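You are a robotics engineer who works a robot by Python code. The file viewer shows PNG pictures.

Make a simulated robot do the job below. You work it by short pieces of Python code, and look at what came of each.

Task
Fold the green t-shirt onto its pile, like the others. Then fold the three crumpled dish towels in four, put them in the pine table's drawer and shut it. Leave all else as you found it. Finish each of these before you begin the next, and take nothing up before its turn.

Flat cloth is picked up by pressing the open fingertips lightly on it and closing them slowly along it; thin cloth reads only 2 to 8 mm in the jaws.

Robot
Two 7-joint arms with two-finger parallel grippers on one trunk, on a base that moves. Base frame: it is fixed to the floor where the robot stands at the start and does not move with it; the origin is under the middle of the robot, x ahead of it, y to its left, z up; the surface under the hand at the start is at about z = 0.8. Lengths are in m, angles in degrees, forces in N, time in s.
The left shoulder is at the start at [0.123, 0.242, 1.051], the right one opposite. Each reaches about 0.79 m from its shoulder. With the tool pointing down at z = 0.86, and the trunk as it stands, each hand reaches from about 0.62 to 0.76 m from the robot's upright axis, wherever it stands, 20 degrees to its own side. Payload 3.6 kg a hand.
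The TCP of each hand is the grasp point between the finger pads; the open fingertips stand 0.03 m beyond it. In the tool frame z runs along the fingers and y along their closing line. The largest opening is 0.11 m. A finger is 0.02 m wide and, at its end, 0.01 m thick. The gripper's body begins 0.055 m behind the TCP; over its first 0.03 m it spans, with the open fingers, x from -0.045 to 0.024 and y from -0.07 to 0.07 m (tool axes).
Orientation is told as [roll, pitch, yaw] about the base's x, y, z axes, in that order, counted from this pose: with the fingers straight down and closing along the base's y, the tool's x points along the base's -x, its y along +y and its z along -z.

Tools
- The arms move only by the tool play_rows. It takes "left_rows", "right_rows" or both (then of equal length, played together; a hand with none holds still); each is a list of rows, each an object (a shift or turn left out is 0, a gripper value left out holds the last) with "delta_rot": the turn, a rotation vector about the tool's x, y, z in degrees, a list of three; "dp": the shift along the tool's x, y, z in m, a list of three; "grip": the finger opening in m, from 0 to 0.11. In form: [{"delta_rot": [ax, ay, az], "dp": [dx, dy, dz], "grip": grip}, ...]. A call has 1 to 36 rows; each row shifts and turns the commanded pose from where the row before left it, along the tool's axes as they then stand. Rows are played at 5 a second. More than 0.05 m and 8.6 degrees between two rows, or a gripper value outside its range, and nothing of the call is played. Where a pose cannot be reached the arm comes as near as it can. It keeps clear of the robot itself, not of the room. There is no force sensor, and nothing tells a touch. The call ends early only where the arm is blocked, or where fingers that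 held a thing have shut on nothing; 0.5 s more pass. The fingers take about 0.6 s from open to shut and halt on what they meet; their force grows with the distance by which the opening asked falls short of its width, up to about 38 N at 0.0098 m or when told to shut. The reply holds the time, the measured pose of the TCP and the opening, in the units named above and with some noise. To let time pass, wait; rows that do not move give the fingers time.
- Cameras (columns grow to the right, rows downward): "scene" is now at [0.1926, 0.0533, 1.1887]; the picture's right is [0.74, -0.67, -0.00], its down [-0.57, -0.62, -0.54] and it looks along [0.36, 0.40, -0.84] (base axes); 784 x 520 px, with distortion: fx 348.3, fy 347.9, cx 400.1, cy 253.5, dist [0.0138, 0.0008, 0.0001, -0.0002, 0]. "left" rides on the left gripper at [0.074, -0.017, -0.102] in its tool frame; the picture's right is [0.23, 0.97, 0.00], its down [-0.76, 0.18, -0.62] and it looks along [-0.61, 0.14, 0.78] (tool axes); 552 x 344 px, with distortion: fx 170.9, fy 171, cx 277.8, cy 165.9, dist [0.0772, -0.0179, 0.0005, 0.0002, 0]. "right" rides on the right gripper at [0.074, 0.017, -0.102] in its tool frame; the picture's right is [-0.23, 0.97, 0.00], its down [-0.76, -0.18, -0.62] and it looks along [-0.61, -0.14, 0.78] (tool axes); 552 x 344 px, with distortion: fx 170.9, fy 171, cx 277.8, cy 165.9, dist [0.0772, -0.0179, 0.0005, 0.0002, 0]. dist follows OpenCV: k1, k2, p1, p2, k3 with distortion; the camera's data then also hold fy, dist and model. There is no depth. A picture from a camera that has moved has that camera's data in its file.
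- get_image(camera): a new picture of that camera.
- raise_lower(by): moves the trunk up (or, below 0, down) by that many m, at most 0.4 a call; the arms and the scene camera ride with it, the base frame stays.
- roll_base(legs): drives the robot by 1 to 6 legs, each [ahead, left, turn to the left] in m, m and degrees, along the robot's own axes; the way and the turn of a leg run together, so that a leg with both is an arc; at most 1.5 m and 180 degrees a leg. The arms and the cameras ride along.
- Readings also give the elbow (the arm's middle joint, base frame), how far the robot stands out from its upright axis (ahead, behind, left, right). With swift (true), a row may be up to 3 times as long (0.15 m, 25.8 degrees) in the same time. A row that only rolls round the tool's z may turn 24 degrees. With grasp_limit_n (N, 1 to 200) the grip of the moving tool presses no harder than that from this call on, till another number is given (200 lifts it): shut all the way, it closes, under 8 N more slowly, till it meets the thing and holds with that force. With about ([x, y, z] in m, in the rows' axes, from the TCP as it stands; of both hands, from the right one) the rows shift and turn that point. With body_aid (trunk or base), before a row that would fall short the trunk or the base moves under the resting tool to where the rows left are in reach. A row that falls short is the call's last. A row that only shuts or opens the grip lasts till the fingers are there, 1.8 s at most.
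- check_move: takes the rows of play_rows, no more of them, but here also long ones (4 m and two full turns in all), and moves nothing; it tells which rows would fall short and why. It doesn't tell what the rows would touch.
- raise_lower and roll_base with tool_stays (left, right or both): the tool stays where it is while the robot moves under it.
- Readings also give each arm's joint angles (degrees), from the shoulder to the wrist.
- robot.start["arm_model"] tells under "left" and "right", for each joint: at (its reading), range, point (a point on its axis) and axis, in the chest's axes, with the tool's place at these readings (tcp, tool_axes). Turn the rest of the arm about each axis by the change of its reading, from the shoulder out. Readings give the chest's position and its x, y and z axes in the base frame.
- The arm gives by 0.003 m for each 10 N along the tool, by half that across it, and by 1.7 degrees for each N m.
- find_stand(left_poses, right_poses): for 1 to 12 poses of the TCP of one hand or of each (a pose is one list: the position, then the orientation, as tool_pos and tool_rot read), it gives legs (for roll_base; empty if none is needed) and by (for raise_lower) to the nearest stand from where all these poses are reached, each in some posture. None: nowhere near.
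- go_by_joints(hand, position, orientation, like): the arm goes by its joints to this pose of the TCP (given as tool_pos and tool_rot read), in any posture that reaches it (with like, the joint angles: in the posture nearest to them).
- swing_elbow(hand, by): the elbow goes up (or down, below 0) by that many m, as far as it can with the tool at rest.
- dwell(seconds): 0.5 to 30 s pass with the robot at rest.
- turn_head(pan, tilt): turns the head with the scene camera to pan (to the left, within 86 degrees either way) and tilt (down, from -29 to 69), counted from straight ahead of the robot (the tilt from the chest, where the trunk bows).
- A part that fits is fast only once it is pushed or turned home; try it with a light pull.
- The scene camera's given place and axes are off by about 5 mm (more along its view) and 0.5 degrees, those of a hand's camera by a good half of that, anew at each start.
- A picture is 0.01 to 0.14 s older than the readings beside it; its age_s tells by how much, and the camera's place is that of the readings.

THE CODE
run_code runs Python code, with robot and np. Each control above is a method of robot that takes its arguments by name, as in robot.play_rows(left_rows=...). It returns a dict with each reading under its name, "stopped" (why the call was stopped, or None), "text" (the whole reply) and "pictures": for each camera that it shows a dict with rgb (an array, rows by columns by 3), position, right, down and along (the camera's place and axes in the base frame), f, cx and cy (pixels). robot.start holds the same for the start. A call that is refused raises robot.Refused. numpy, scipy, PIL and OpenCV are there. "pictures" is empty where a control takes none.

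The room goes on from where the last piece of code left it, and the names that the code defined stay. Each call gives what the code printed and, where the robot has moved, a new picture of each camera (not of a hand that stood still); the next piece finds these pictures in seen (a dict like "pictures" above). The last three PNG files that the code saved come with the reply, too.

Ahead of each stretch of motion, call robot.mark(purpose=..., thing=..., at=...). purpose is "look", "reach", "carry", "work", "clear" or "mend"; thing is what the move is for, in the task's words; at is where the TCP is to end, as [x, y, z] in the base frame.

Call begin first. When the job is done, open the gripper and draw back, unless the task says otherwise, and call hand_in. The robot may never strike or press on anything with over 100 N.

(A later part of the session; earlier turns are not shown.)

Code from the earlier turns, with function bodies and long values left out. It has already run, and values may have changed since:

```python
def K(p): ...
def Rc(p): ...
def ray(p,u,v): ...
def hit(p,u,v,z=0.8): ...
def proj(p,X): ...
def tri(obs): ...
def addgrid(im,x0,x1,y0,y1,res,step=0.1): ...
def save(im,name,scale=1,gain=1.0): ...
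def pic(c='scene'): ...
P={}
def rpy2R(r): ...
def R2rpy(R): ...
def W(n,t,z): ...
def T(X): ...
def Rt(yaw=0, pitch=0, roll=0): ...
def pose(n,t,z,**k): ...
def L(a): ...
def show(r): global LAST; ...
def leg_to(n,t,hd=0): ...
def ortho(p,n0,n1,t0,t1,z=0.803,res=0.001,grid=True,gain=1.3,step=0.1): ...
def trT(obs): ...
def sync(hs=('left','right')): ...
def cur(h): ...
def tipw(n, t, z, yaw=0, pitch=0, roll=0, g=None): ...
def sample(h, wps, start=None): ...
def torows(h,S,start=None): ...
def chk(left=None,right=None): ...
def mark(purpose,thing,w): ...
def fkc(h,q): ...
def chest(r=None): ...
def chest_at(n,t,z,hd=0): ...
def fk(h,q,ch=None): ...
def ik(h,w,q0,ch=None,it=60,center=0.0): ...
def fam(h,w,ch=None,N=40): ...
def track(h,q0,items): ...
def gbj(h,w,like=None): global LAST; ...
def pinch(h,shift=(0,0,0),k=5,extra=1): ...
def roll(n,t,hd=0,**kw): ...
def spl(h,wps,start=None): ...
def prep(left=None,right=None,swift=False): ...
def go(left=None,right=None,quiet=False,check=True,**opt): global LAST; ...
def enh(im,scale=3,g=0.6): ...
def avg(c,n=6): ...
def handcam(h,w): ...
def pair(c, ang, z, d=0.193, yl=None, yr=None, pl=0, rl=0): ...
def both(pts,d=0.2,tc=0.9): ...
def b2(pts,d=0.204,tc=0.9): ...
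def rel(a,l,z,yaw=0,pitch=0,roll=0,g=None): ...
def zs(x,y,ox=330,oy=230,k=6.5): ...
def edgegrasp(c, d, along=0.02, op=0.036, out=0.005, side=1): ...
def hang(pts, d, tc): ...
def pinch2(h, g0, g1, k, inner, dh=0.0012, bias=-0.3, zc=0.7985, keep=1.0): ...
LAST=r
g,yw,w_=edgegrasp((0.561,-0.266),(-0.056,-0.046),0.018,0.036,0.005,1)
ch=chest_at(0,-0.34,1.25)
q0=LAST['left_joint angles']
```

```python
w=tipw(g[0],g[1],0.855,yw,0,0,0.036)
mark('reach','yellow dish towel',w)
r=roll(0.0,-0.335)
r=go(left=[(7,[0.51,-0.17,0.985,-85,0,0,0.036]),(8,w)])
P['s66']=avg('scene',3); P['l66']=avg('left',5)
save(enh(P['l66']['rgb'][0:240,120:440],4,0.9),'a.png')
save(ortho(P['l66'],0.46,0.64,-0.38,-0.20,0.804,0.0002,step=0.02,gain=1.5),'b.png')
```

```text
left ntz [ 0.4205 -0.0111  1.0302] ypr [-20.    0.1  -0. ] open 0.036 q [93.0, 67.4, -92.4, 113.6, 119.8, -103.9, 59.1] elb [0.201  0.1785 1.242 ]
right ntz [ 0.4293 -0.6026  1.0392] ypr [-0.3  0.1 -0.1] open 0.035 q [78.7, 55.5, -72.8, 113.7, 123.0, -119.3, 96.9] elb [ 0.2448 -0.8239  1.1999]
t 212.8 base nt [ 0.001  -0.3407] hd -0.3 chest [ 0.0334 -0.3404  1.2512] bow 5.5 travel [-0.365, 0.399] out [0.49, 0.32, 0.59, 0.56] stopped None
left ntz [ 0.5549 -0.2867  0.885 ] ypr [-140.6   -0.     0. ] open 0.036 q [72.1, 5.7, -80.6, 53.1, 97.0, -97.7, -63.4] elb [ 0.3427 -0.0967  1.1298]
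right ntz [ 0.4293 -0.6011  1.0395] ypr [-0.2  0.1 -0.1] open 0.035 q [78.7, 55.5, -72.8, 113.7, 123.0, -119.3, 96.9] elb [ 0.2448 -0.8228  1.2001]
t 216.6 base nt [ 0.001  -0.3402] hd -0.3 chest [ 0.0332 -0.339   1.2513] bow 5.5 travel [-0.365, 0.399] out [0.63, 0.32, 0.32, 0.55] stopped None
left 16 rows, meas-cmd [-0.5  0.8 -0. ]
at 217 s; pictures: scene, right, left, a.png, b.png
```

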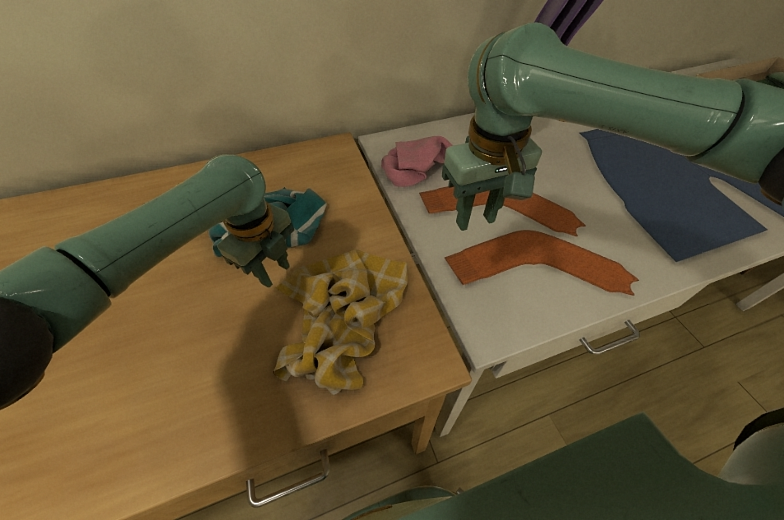

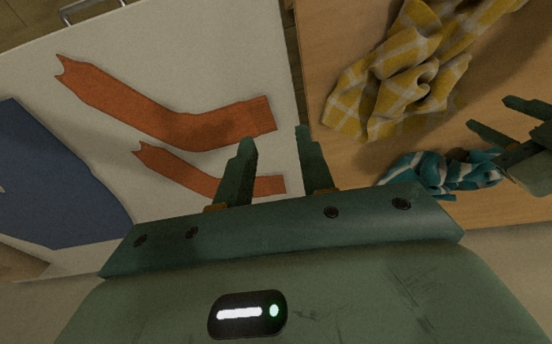

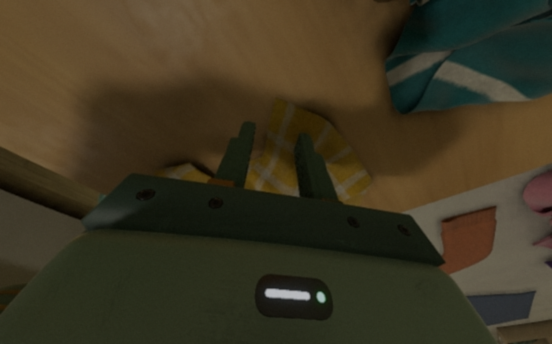

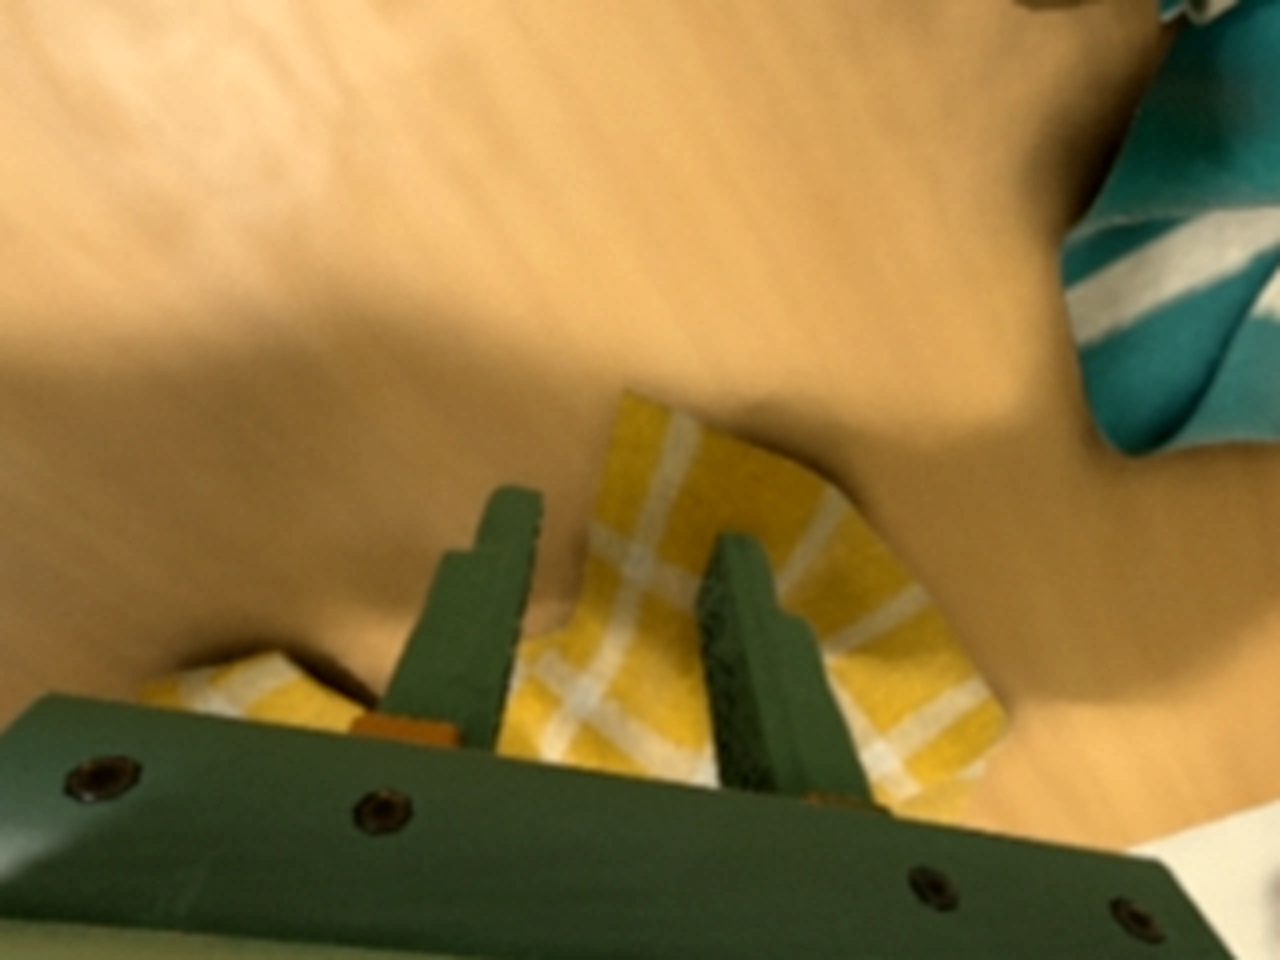

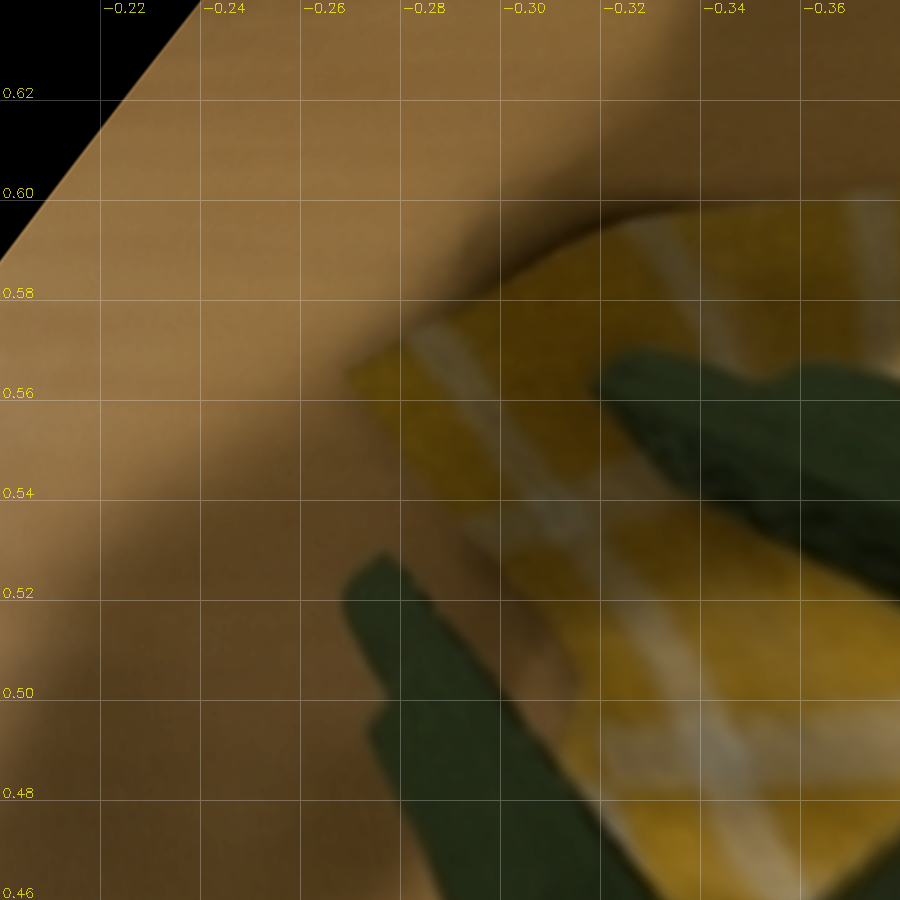

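```python
g,yw,w_=edgegrasp((0.565,-0.269),(-0.035,-0.0265),0.018,0.036,0.005,1); print(g,yw)
w=tipw(g[0],g[1],0.801,yw,0,-0.4,0.036)
mark('reach','yellow dish towel',w)
r=go(left=[(3,tipw(g[0],g[1],0.812,yw,0,-0.4,0.036)),(2,w)])
r=go(left=pinch('left'),quiet=True); print(r['left_opening'])
if r['left_opening']>0.001:
    w=tipw(0.55,-0.283,0.87,yw+3,0,0,0)
    mark('work','yellow dish towel',w)
    r=go(left=[(3,w)])
P['l67']=avg('left',3)
save(enh(P['l67']['rgb'][0:240,120:440],4,0.9),'a.png')
```

```text
[ 0.5585 -0.2902] -142.8690755517905
left ntz [ 0.558  -0.2905  0.8328] ypr [-142.9    0.1   -0.4] open 0.0359 q [68.2, -1.3, -80.4, 37.6, 91.5, -89.3, -76.5] elb [ 0.3327 -0.1343  1.111 ]
right ntz [ 0.4289 -0.6014  1.0396] ypr [-0.3  0.1 -0.1] open 0.035 q [78.7, 55.5, -72.8, 113.7, 123.0, -119.3, 96.9] elb [ 0.2448 -0.8228  1.2001]
t 218.0 base nt [ 0.001  -0.3403] hd -0.3 chest [ 0.0327 -0.3393  1.2513] bow 5.5 travel [-0.365, 0.399] out [0.63, 0.32, 0.3, 0.55] stopped None
left 5 rows, meas-cmd [-0.6 -0.1  1.8]
0.0024
left ntz [ 0.5494 -0.282   0.9001] ypr [-139.8   -0.2   -0.1] open 0.0024 q [73.4, 8.5, -81.3, 58.8, 99.2, -100.1, -58.8] elb [ 0.3446 -0.0817  1.136 ]
right ntz [ 0.4295 -0.6022  1.0393] ypr [-0.3  0.1 -0.1] open 0.035 q [78.7, 55.5, -72.8, 113.7, 123.0, -119.4, 96.9] elb [ 0.2448 -0.8228  1.2001]
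t 225.9 base nt [ 0.001  -0.3403] hd -0.3 chest [ 0.0336 -0.3396  1.251 ] bow 5.5 travel [-0.365, 0.399] out [0.62, 0.32, 0.33, 0.56] stopped None
left 3 rows, meas-cmd [-0.6  1.   0.1]
at 226 s; pictures: scene, left, a.png
```

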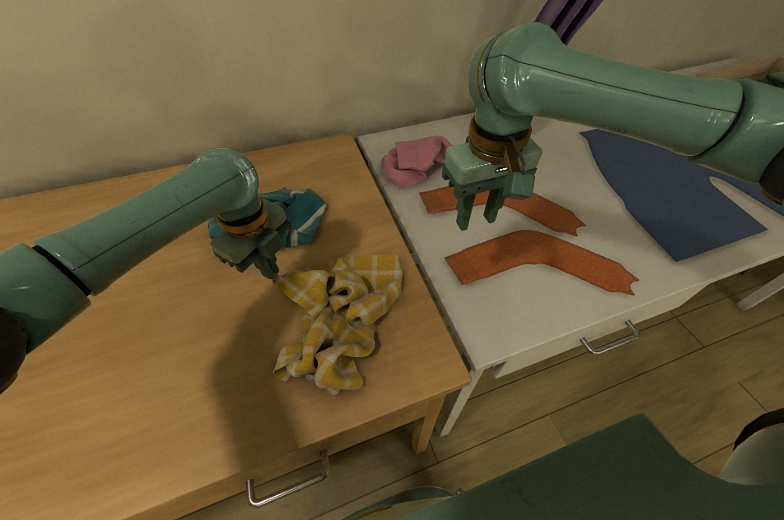

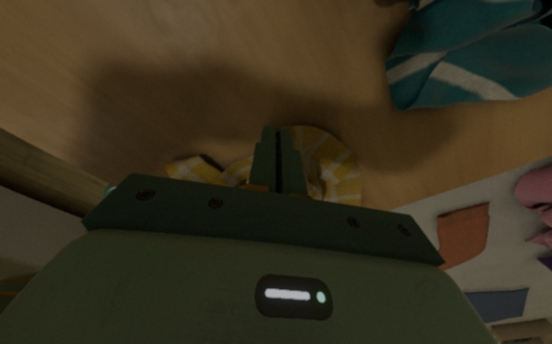

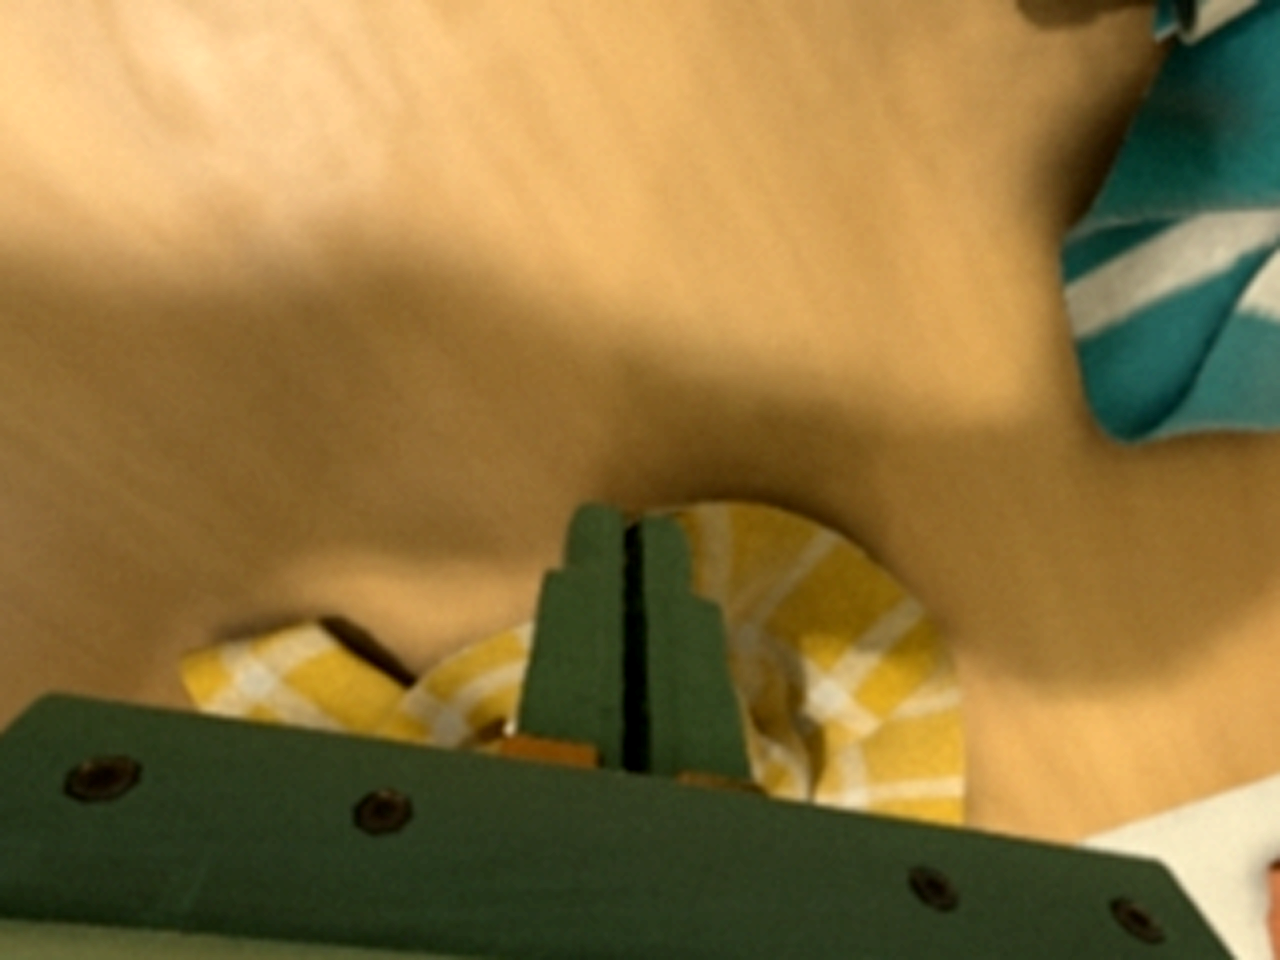

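```python
w=tipw(0.48,-0.14,1.25,-90,0,0,0)
mark('work','yellow dish towel',w)
r=go(left=[(4,tipw(0.52,-0.275,1.02,-122,0,0,0)),(4,tipw(0.49,-0.23,1.18,-102,0,0,0)),(4,w)])
r=robot.turn_head(pan=0,tilt=45); LAST=r
P['s68']=avg('scene',3); P['r68']=avg('right',3)
save(P['s68']['rgb'],'a.png',2,1.3)
```

```text
left ntz [ 0.4799 -0.1393  1.2808] ypr [-90.3   0.1   0. ] open 0.002 q [126.2, 35.8, -94.9, 85.1, 162.8, -132.7, 10.1] elb [0.288  0.0602 1.3851]
right ntz [ 0.4295 -0.6023  1.0392] ypr [-0.3  0.1 -0.1] open 0.035 q [78.7, 55.5, -72.8, 113.7, 123.0, -119.3, 96.9] elb [ 0.2448 -0.8228  1.2001]
t 229.1 base nt [ 0.001  -0.3403] hd -0.3 chest [ 0.0334 -0.3398  1.251 ] bow 5.5 travel [-0.365, 0.399] out [0.54, 0.32, 0.47, 0.56] stopped None
left 13 rows, meas-cmd [-0.1  0.7  0.8]
at 231 s; pictures: scene, left, a.png
```

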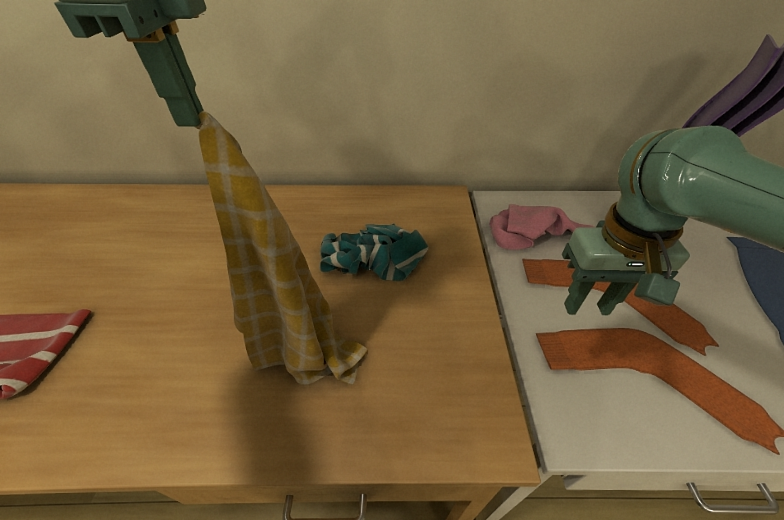

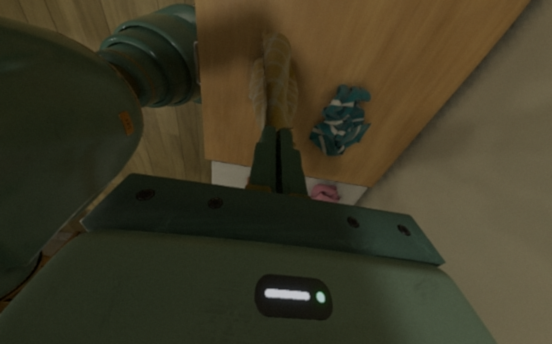

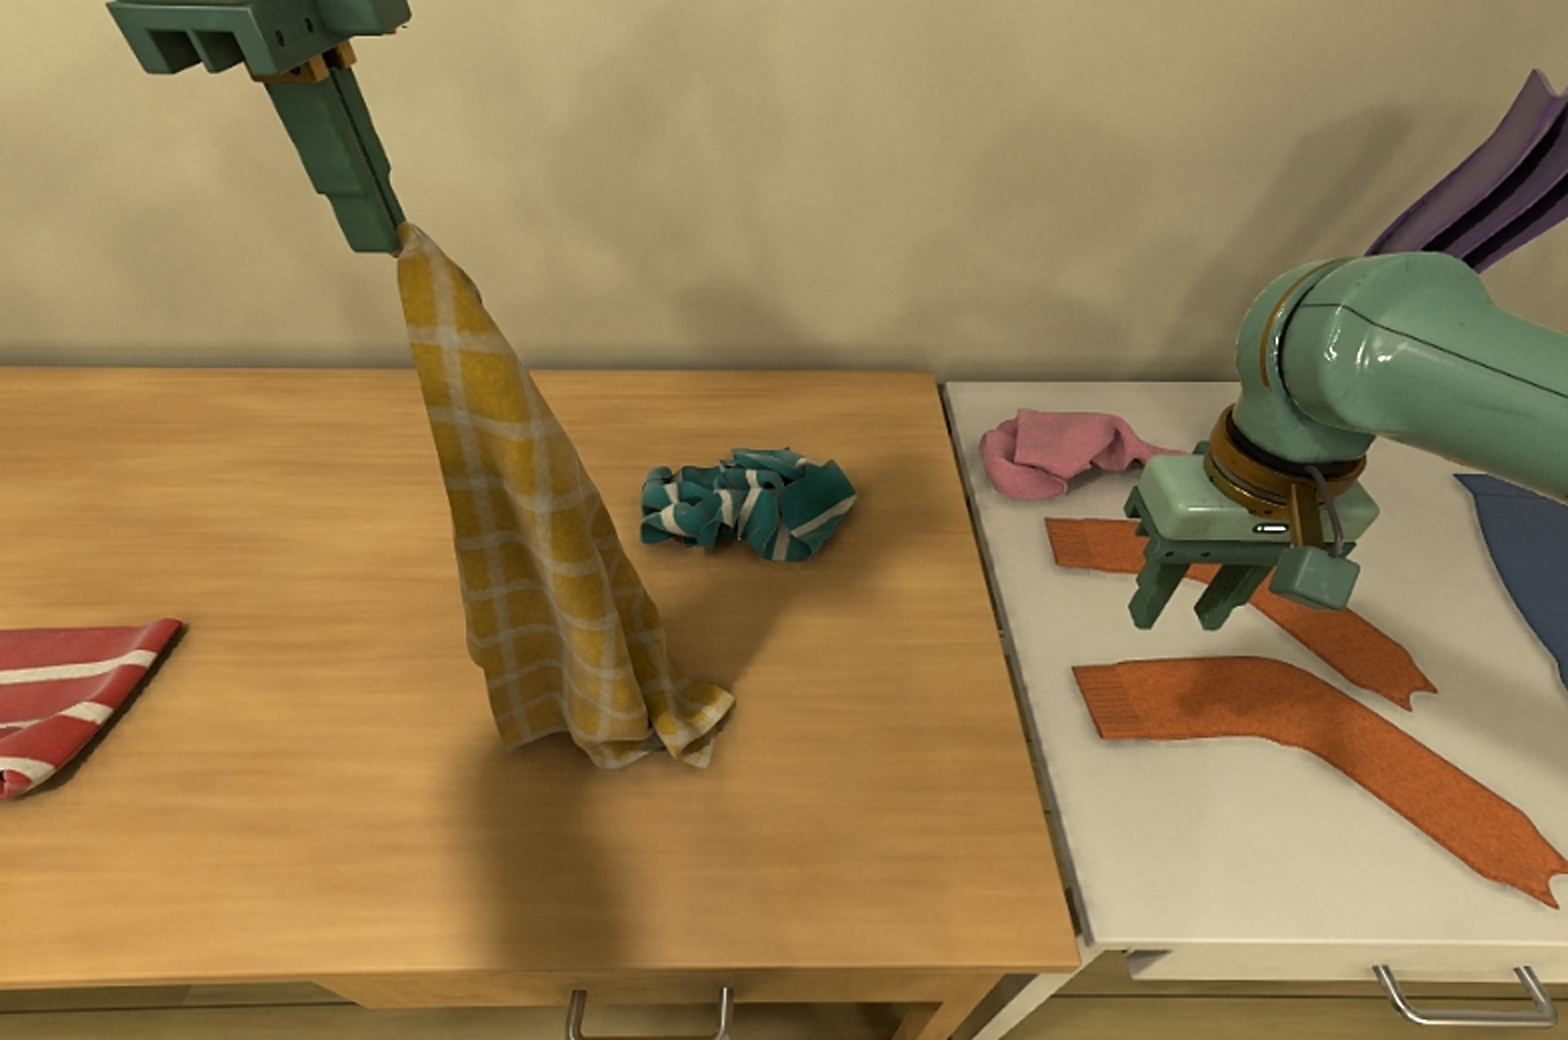

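```python
mark('work','yellow dish towel',[0.48,0.18,1.28])
r=roll(0.0,-0.02)
P['s69']=avg('scene',5); P['r69']=avg('right',3); P['l69']=avg('left',3)
save(enh(P['s69']['rgb'][90:420,160:460],4,0.8),'a.png')
save(enh(P['r69']['rgb'][0:200,250:552],4,0.8),'b.png')
```

```text
left ntz [0.4792 0.1798 1.2803] ypr [-89.8  -0.    0. ] open 0.002 q [126.2, 35.8, -95.0, 85.1, 162.7, -132.5, 10.4] elb [0.2866 0.3802 1.3849]
right ntz [ 0.4289 -0.2826  1.039 ] ypr [-0.2  0.1  0. ] open 0.035 q [78.7, 55.5, -72.8, 113.7, 123.0, -119.4, 96.9] elb [ 0.2446 -0.5032  1.2001]
t 233.2 base nt [ 0.0022 -0.0178] hd -0.0 chest [ 0.0327 -0.0211  1.2511] bow 5.5 travel [-0.364, 0.399] out [0.54, 0.32, 0.47, 0.56] stopped None
at 234 s; pictures: scene, right, left, a.png, b.png
```

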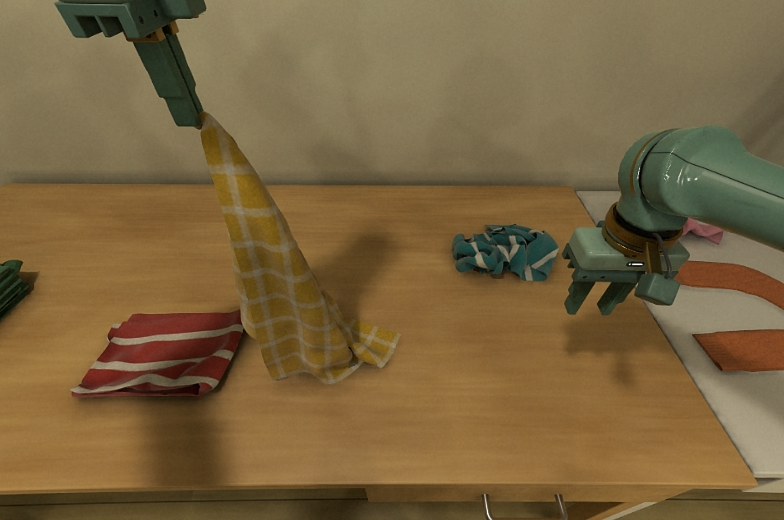

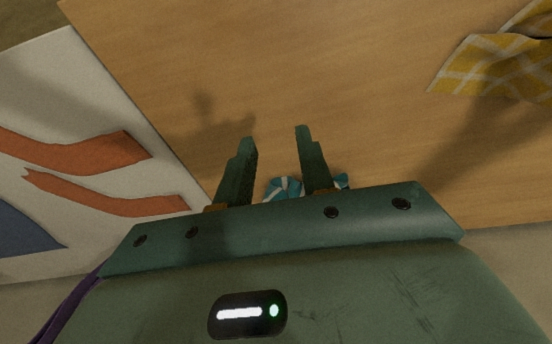

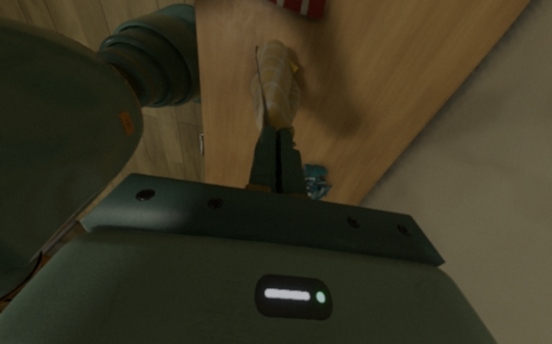

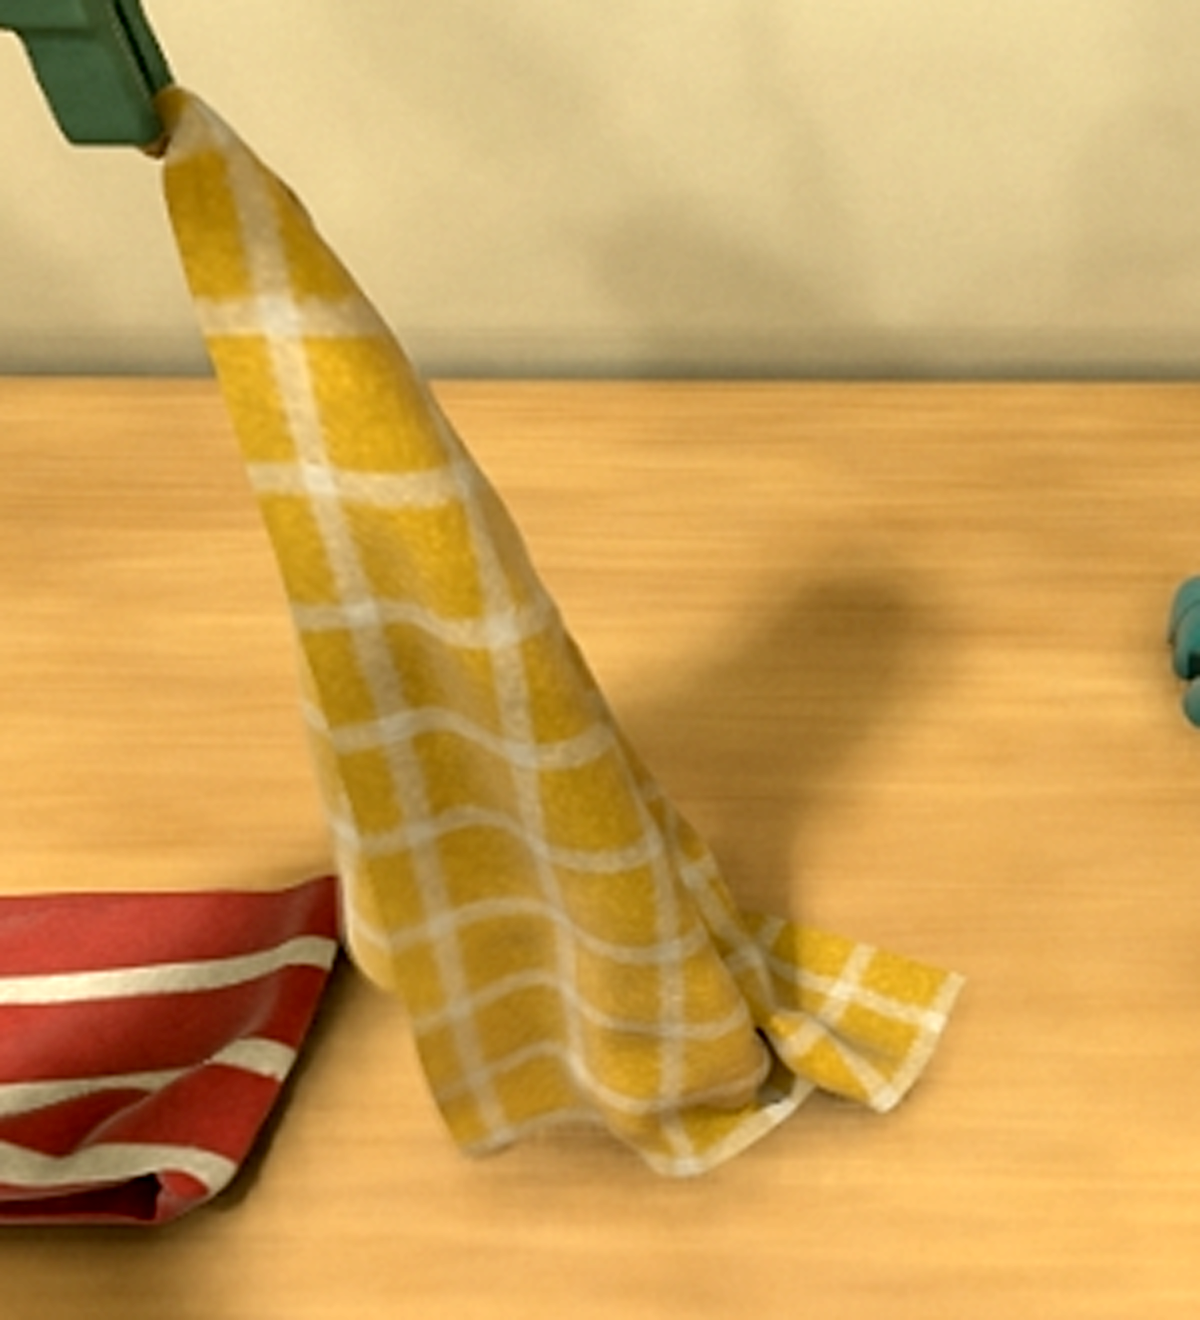

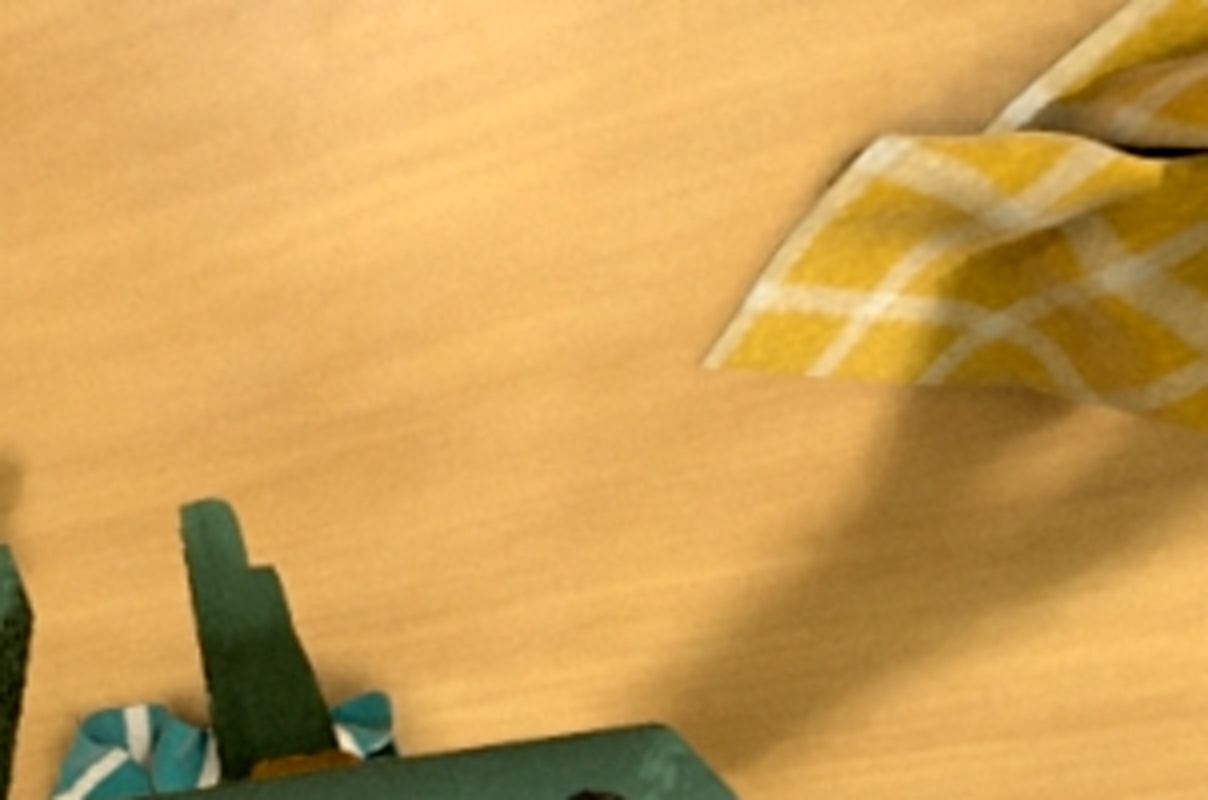

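```python
save(enh(P['l69']['rgb'][20:140,220:340],8,0.8),'a.png')
for z in (0.804,0.82,0.84): print(z,T(hit(P['s69'],277.5,379.5,z)), T(hit(P['l69'],257,45,z)))
```

```text
0.804 [0.4203 0.1985 0.804 ] [0.4161 0.1999 0.804 ]
0.82 [0.4128 0.1927 0.82  ] [0.4173 0.2014 0.82  ]
0.84 [0.4034 0.1854 0.84  ] [0.4189 0.2033 0.84  ]
at 234 s; pictures: a.png
```

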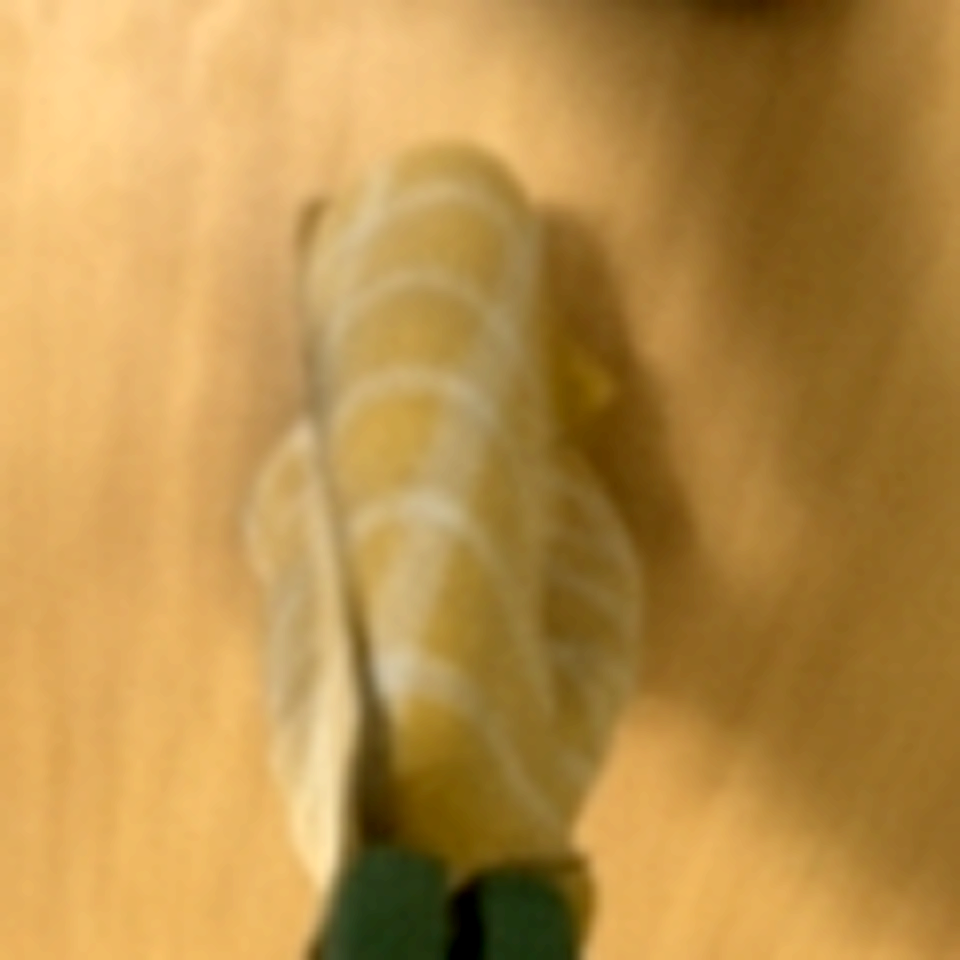

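```python
w=tipw(0.595,0.045,1.115,-90,0,0,0)
mark('work','yellow dish towel',w)
r=go(left=[(4,tipw(0.475,0.075,1.25,-90,0,0,0)),(3,tipw(0.52,0.045,1.215,-90,0,0,0)),(4,w)])
P['s70']=avg('scene',5); P['r70']=avg('right',3); P['l70']=avg('left',3)
save(enh(P['s70']['rgb'][160:440,240:520],4,0.8),'a.png')
save(ortho(P['s70'],0.32,0.62,-0.12,0.22,0.804,0.0004,step=0.05,gain=1.4),'b.png')
```

```text
left ntz [0.5948 0.0455 1.145 ] ypr [-89.8   0.2  -0. ] open 0.002 q [104.9, 4.3, -90.7, 45.7, 137.0, -118.6, -7.9] elb [0.3622 0.2155 1.2999]
right ntz [ 0.4289 -0.2822  1.0396] ypr [-0.2  0.1 -0.1] open 0.035 q [78.8, 55.5, -72.8, 113.7, 123.0, -119.4, 96.9] elb [ 0.2446 -0.5032  1.2001]
t 236.6 base nt [ 0.0023 -0.0181] hd -0.0 chest [ 0.0328 -0.0203  1.2508] bow 5.5 travel [-0.364, 0.399] out [0.66, 0.32, 0.3, 0.56] stopped None
left 11 rows, meas-cmd [-0.2  0.5  0. ]
at 237 s; pictures: scene, left, a.png, b.png
```

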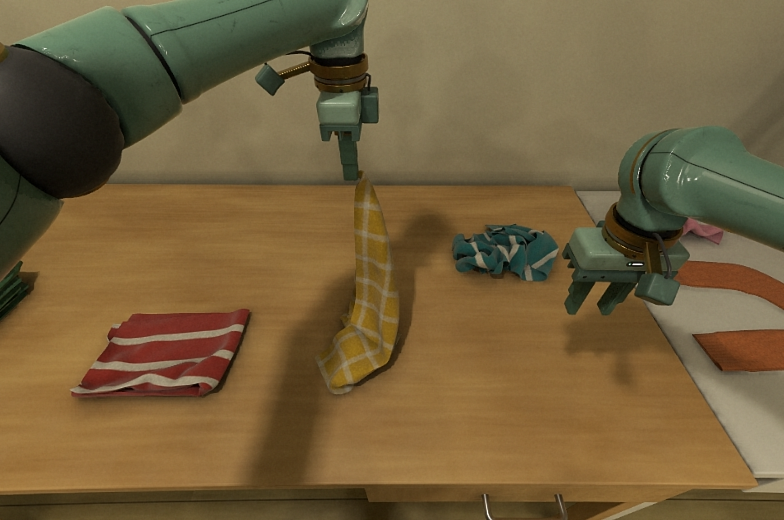

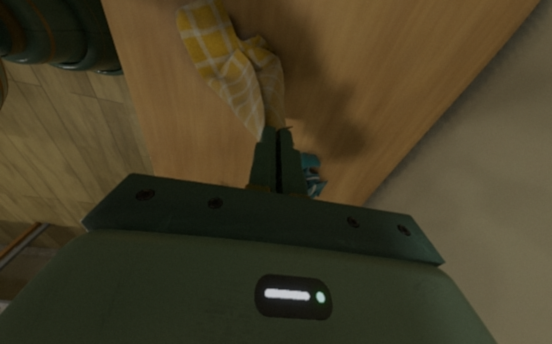

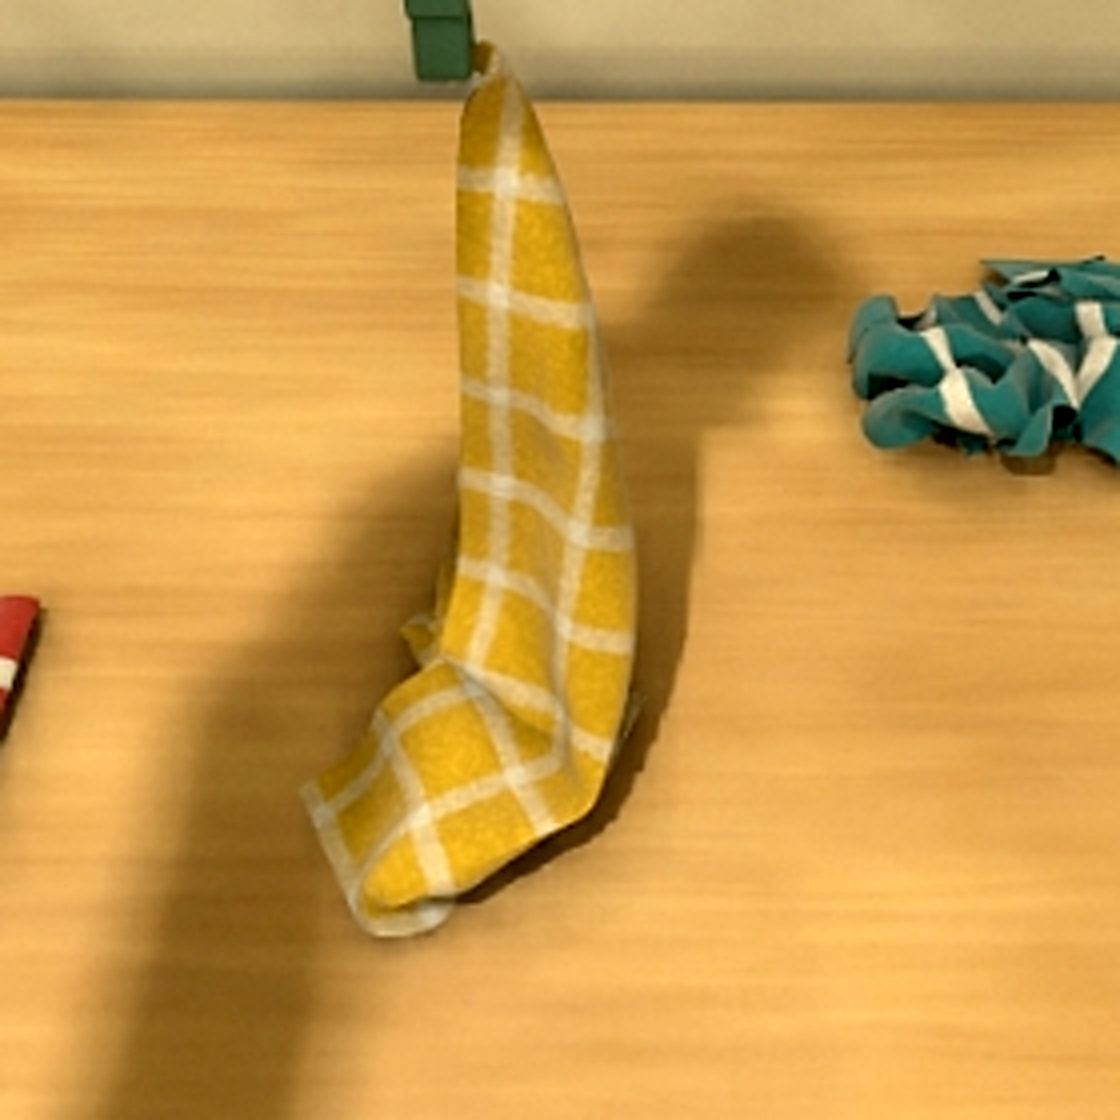

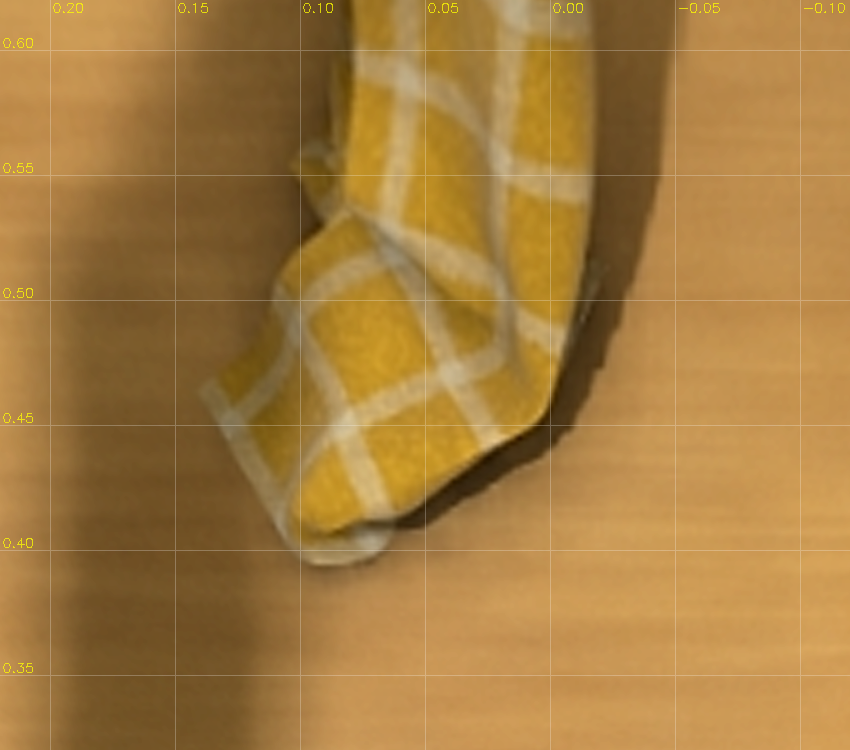

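```python
save(enh(P['l70']['rgb'][0:150,150:330],6,0.8),'a.png')
g,yw,w_=edgegrasp((0.465,0.132),(0.77,-0.64),0.018,0.036,0.005,-1); print(g,yw)
q0=LAST['right_joint angles']
for bt in (-0.018,0.04):
    ch=chest_at(0,bt,1.25)
    track('right',q0,[(ch,[0.42,-0.1,1.0,-15,0,0]),(ch,tipw(g[0],g[1],0.87,yw)),(ch,tipw(g[0],g[1],0.801,yw))])
```

```text
[0.4705 0.1105] -39.73230287195577
right [  0.42  -0.1    1.   -15.     0.     0.  ] q [ 93.  27. -98. 108. 115. -99. 126.] e 0.0001 elb [ 0.35 -0.38  1.23]
right [  0.47   0.11   0.9  -39.73   0.     0.  ] q [  69.  -19.  -79.   45.   91. -103.  134.] e 0.0002 elb [ 0.32 -0.13  1.13]
right [  0.47   0.11   0.83 -39.73   0.     0.  ] q [ 60. -22. -66.  27.  68. -93. 119.] e 0.0604 elb [ 0.29 -0.12  1.1 ]
right [  0.42  -0.1    1.   -15.     0.     0.  ] q [  91.   38.  -96.  113.  115. -101.  122.] e 0.0001 elb [ 0.32 -0.37  1.23]
right [  0.47   0.11   0.9  -39.73   0.     0.  ] q [  72.   -5.  -86.   63.   98. -102.  140.] e 0.0002 elb [ 0.34 -0.15  1.13]
right [  0.47   0.11   0.83 -39.73   0.     0.  ] q [  58.  -10.  -73.   52.   79. -101.  129.] e 0.0001 elb [ 0.3  -0.12  1.07]
at 237 s; pictures: a.png
```

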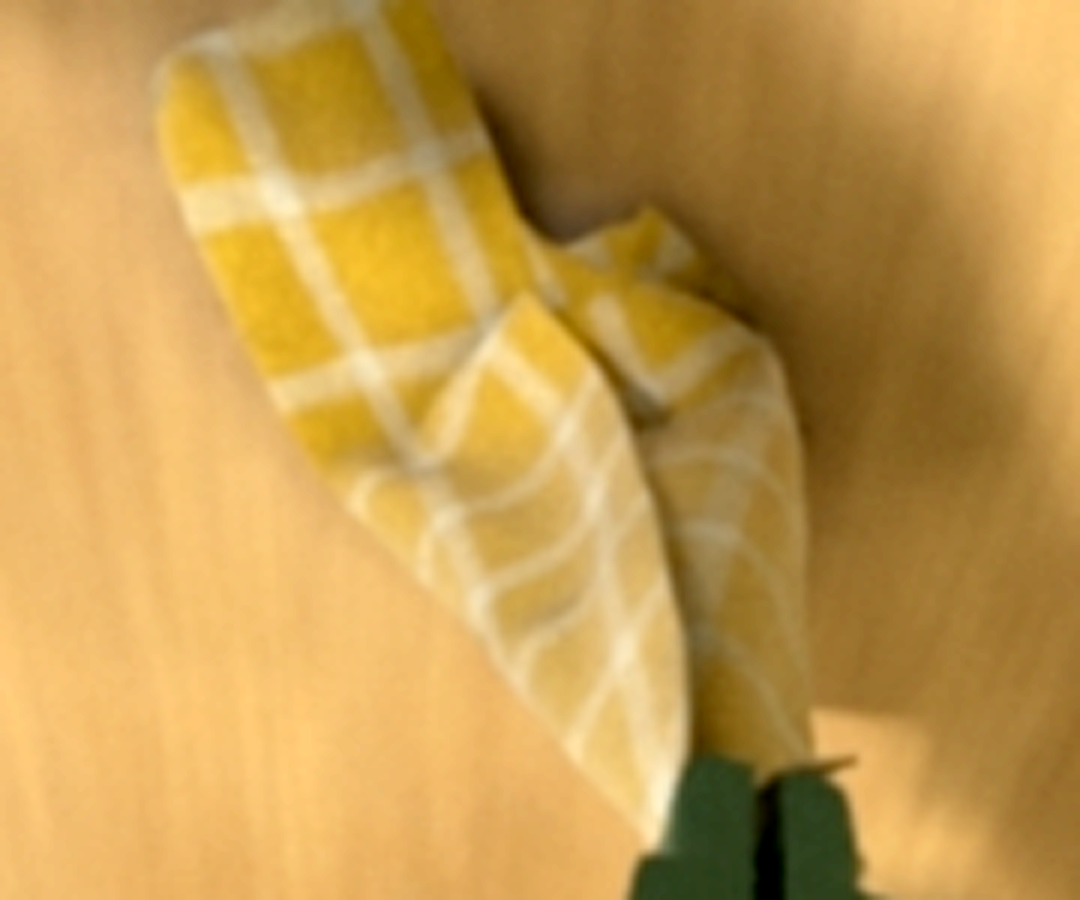

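```python
w=tipw(g[0],g[1],0.865,yw,0,0,0.036)
mark('reach','yellow dish towel',w)
r=roll(0.0,0.042)
r=go(right=[(6,[0.42,-0.03,0.985,-20,0,0,0.036]),(3,[0.45,0.085,0.93,-36,0,0,0.036]),(3,w)])
P['s71']=avg('scene',3); P['r71']=avg('right',5)
save(enh(P['r71']['rgb'][0:240,120:440],4,0.9),'a.png')
save(ortho(P['r71'],0.38,0.56,0.02,0.20,0.804,0.0002,step=0.02,gain=1.8),'b.png')
```

```text
left ntz [0.5917 0.1064 1.1447] ypr [-89.9  -0.1  -0. ] open 0.002 q [104.9, 4.3, -90.9, 45.9, 137.0, -118.8, -7.8] elb [0.3593 0.2762 1.2998]
right ntz [ 0.4264 -0.2215  1.0394] ypr [-0.2  0.1 -0.1] open 0.035 q [78.7, 55.5, -72.8, 113.7, 123.0, -119.3, 96.9] elb [ 0.2421 -0.4424  1.1999]
t 238.7 base nt [-0.0043  0.0427] hd -0.0 chest [0.03   0.0404 1.2507] bow 5.5 travel [-0.364, 0.399] out [0.66, 0.32, 0.3, 0.55] stopped None
left ntz [0.5918 0.1067 1.1447] ypr [-89.9  -0.    0. ] open 0.002 q [104.8, 4.3, -90.9, 45.9, 136.9, -118.7, -7.8] elb [0.3593 0.2762 1.2998]
right ntz [0.4698 0.1104 0.8951] ypr [-39.5  -0.1  -0.1] open 0.035 q [72.3, -6.0, -86.9, 60.1, 98.3, -100.4, 137.1] elb [ 0.3323 -0.1406  1.13  ]
t 241.8 base nt [-0.0043  0.0427] hd -0.0 chest [0.0301 0.0407 1.251 ] bow 5.5 travel [-0.364, 0.399] out [0.66, 0.32, 0.3, 0.3] stopped None
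right 13 rows, meas-cmd [-0.8 -0.1  0.1]
at 242 s; pictures: scene, right, left, a.png, b.png
```

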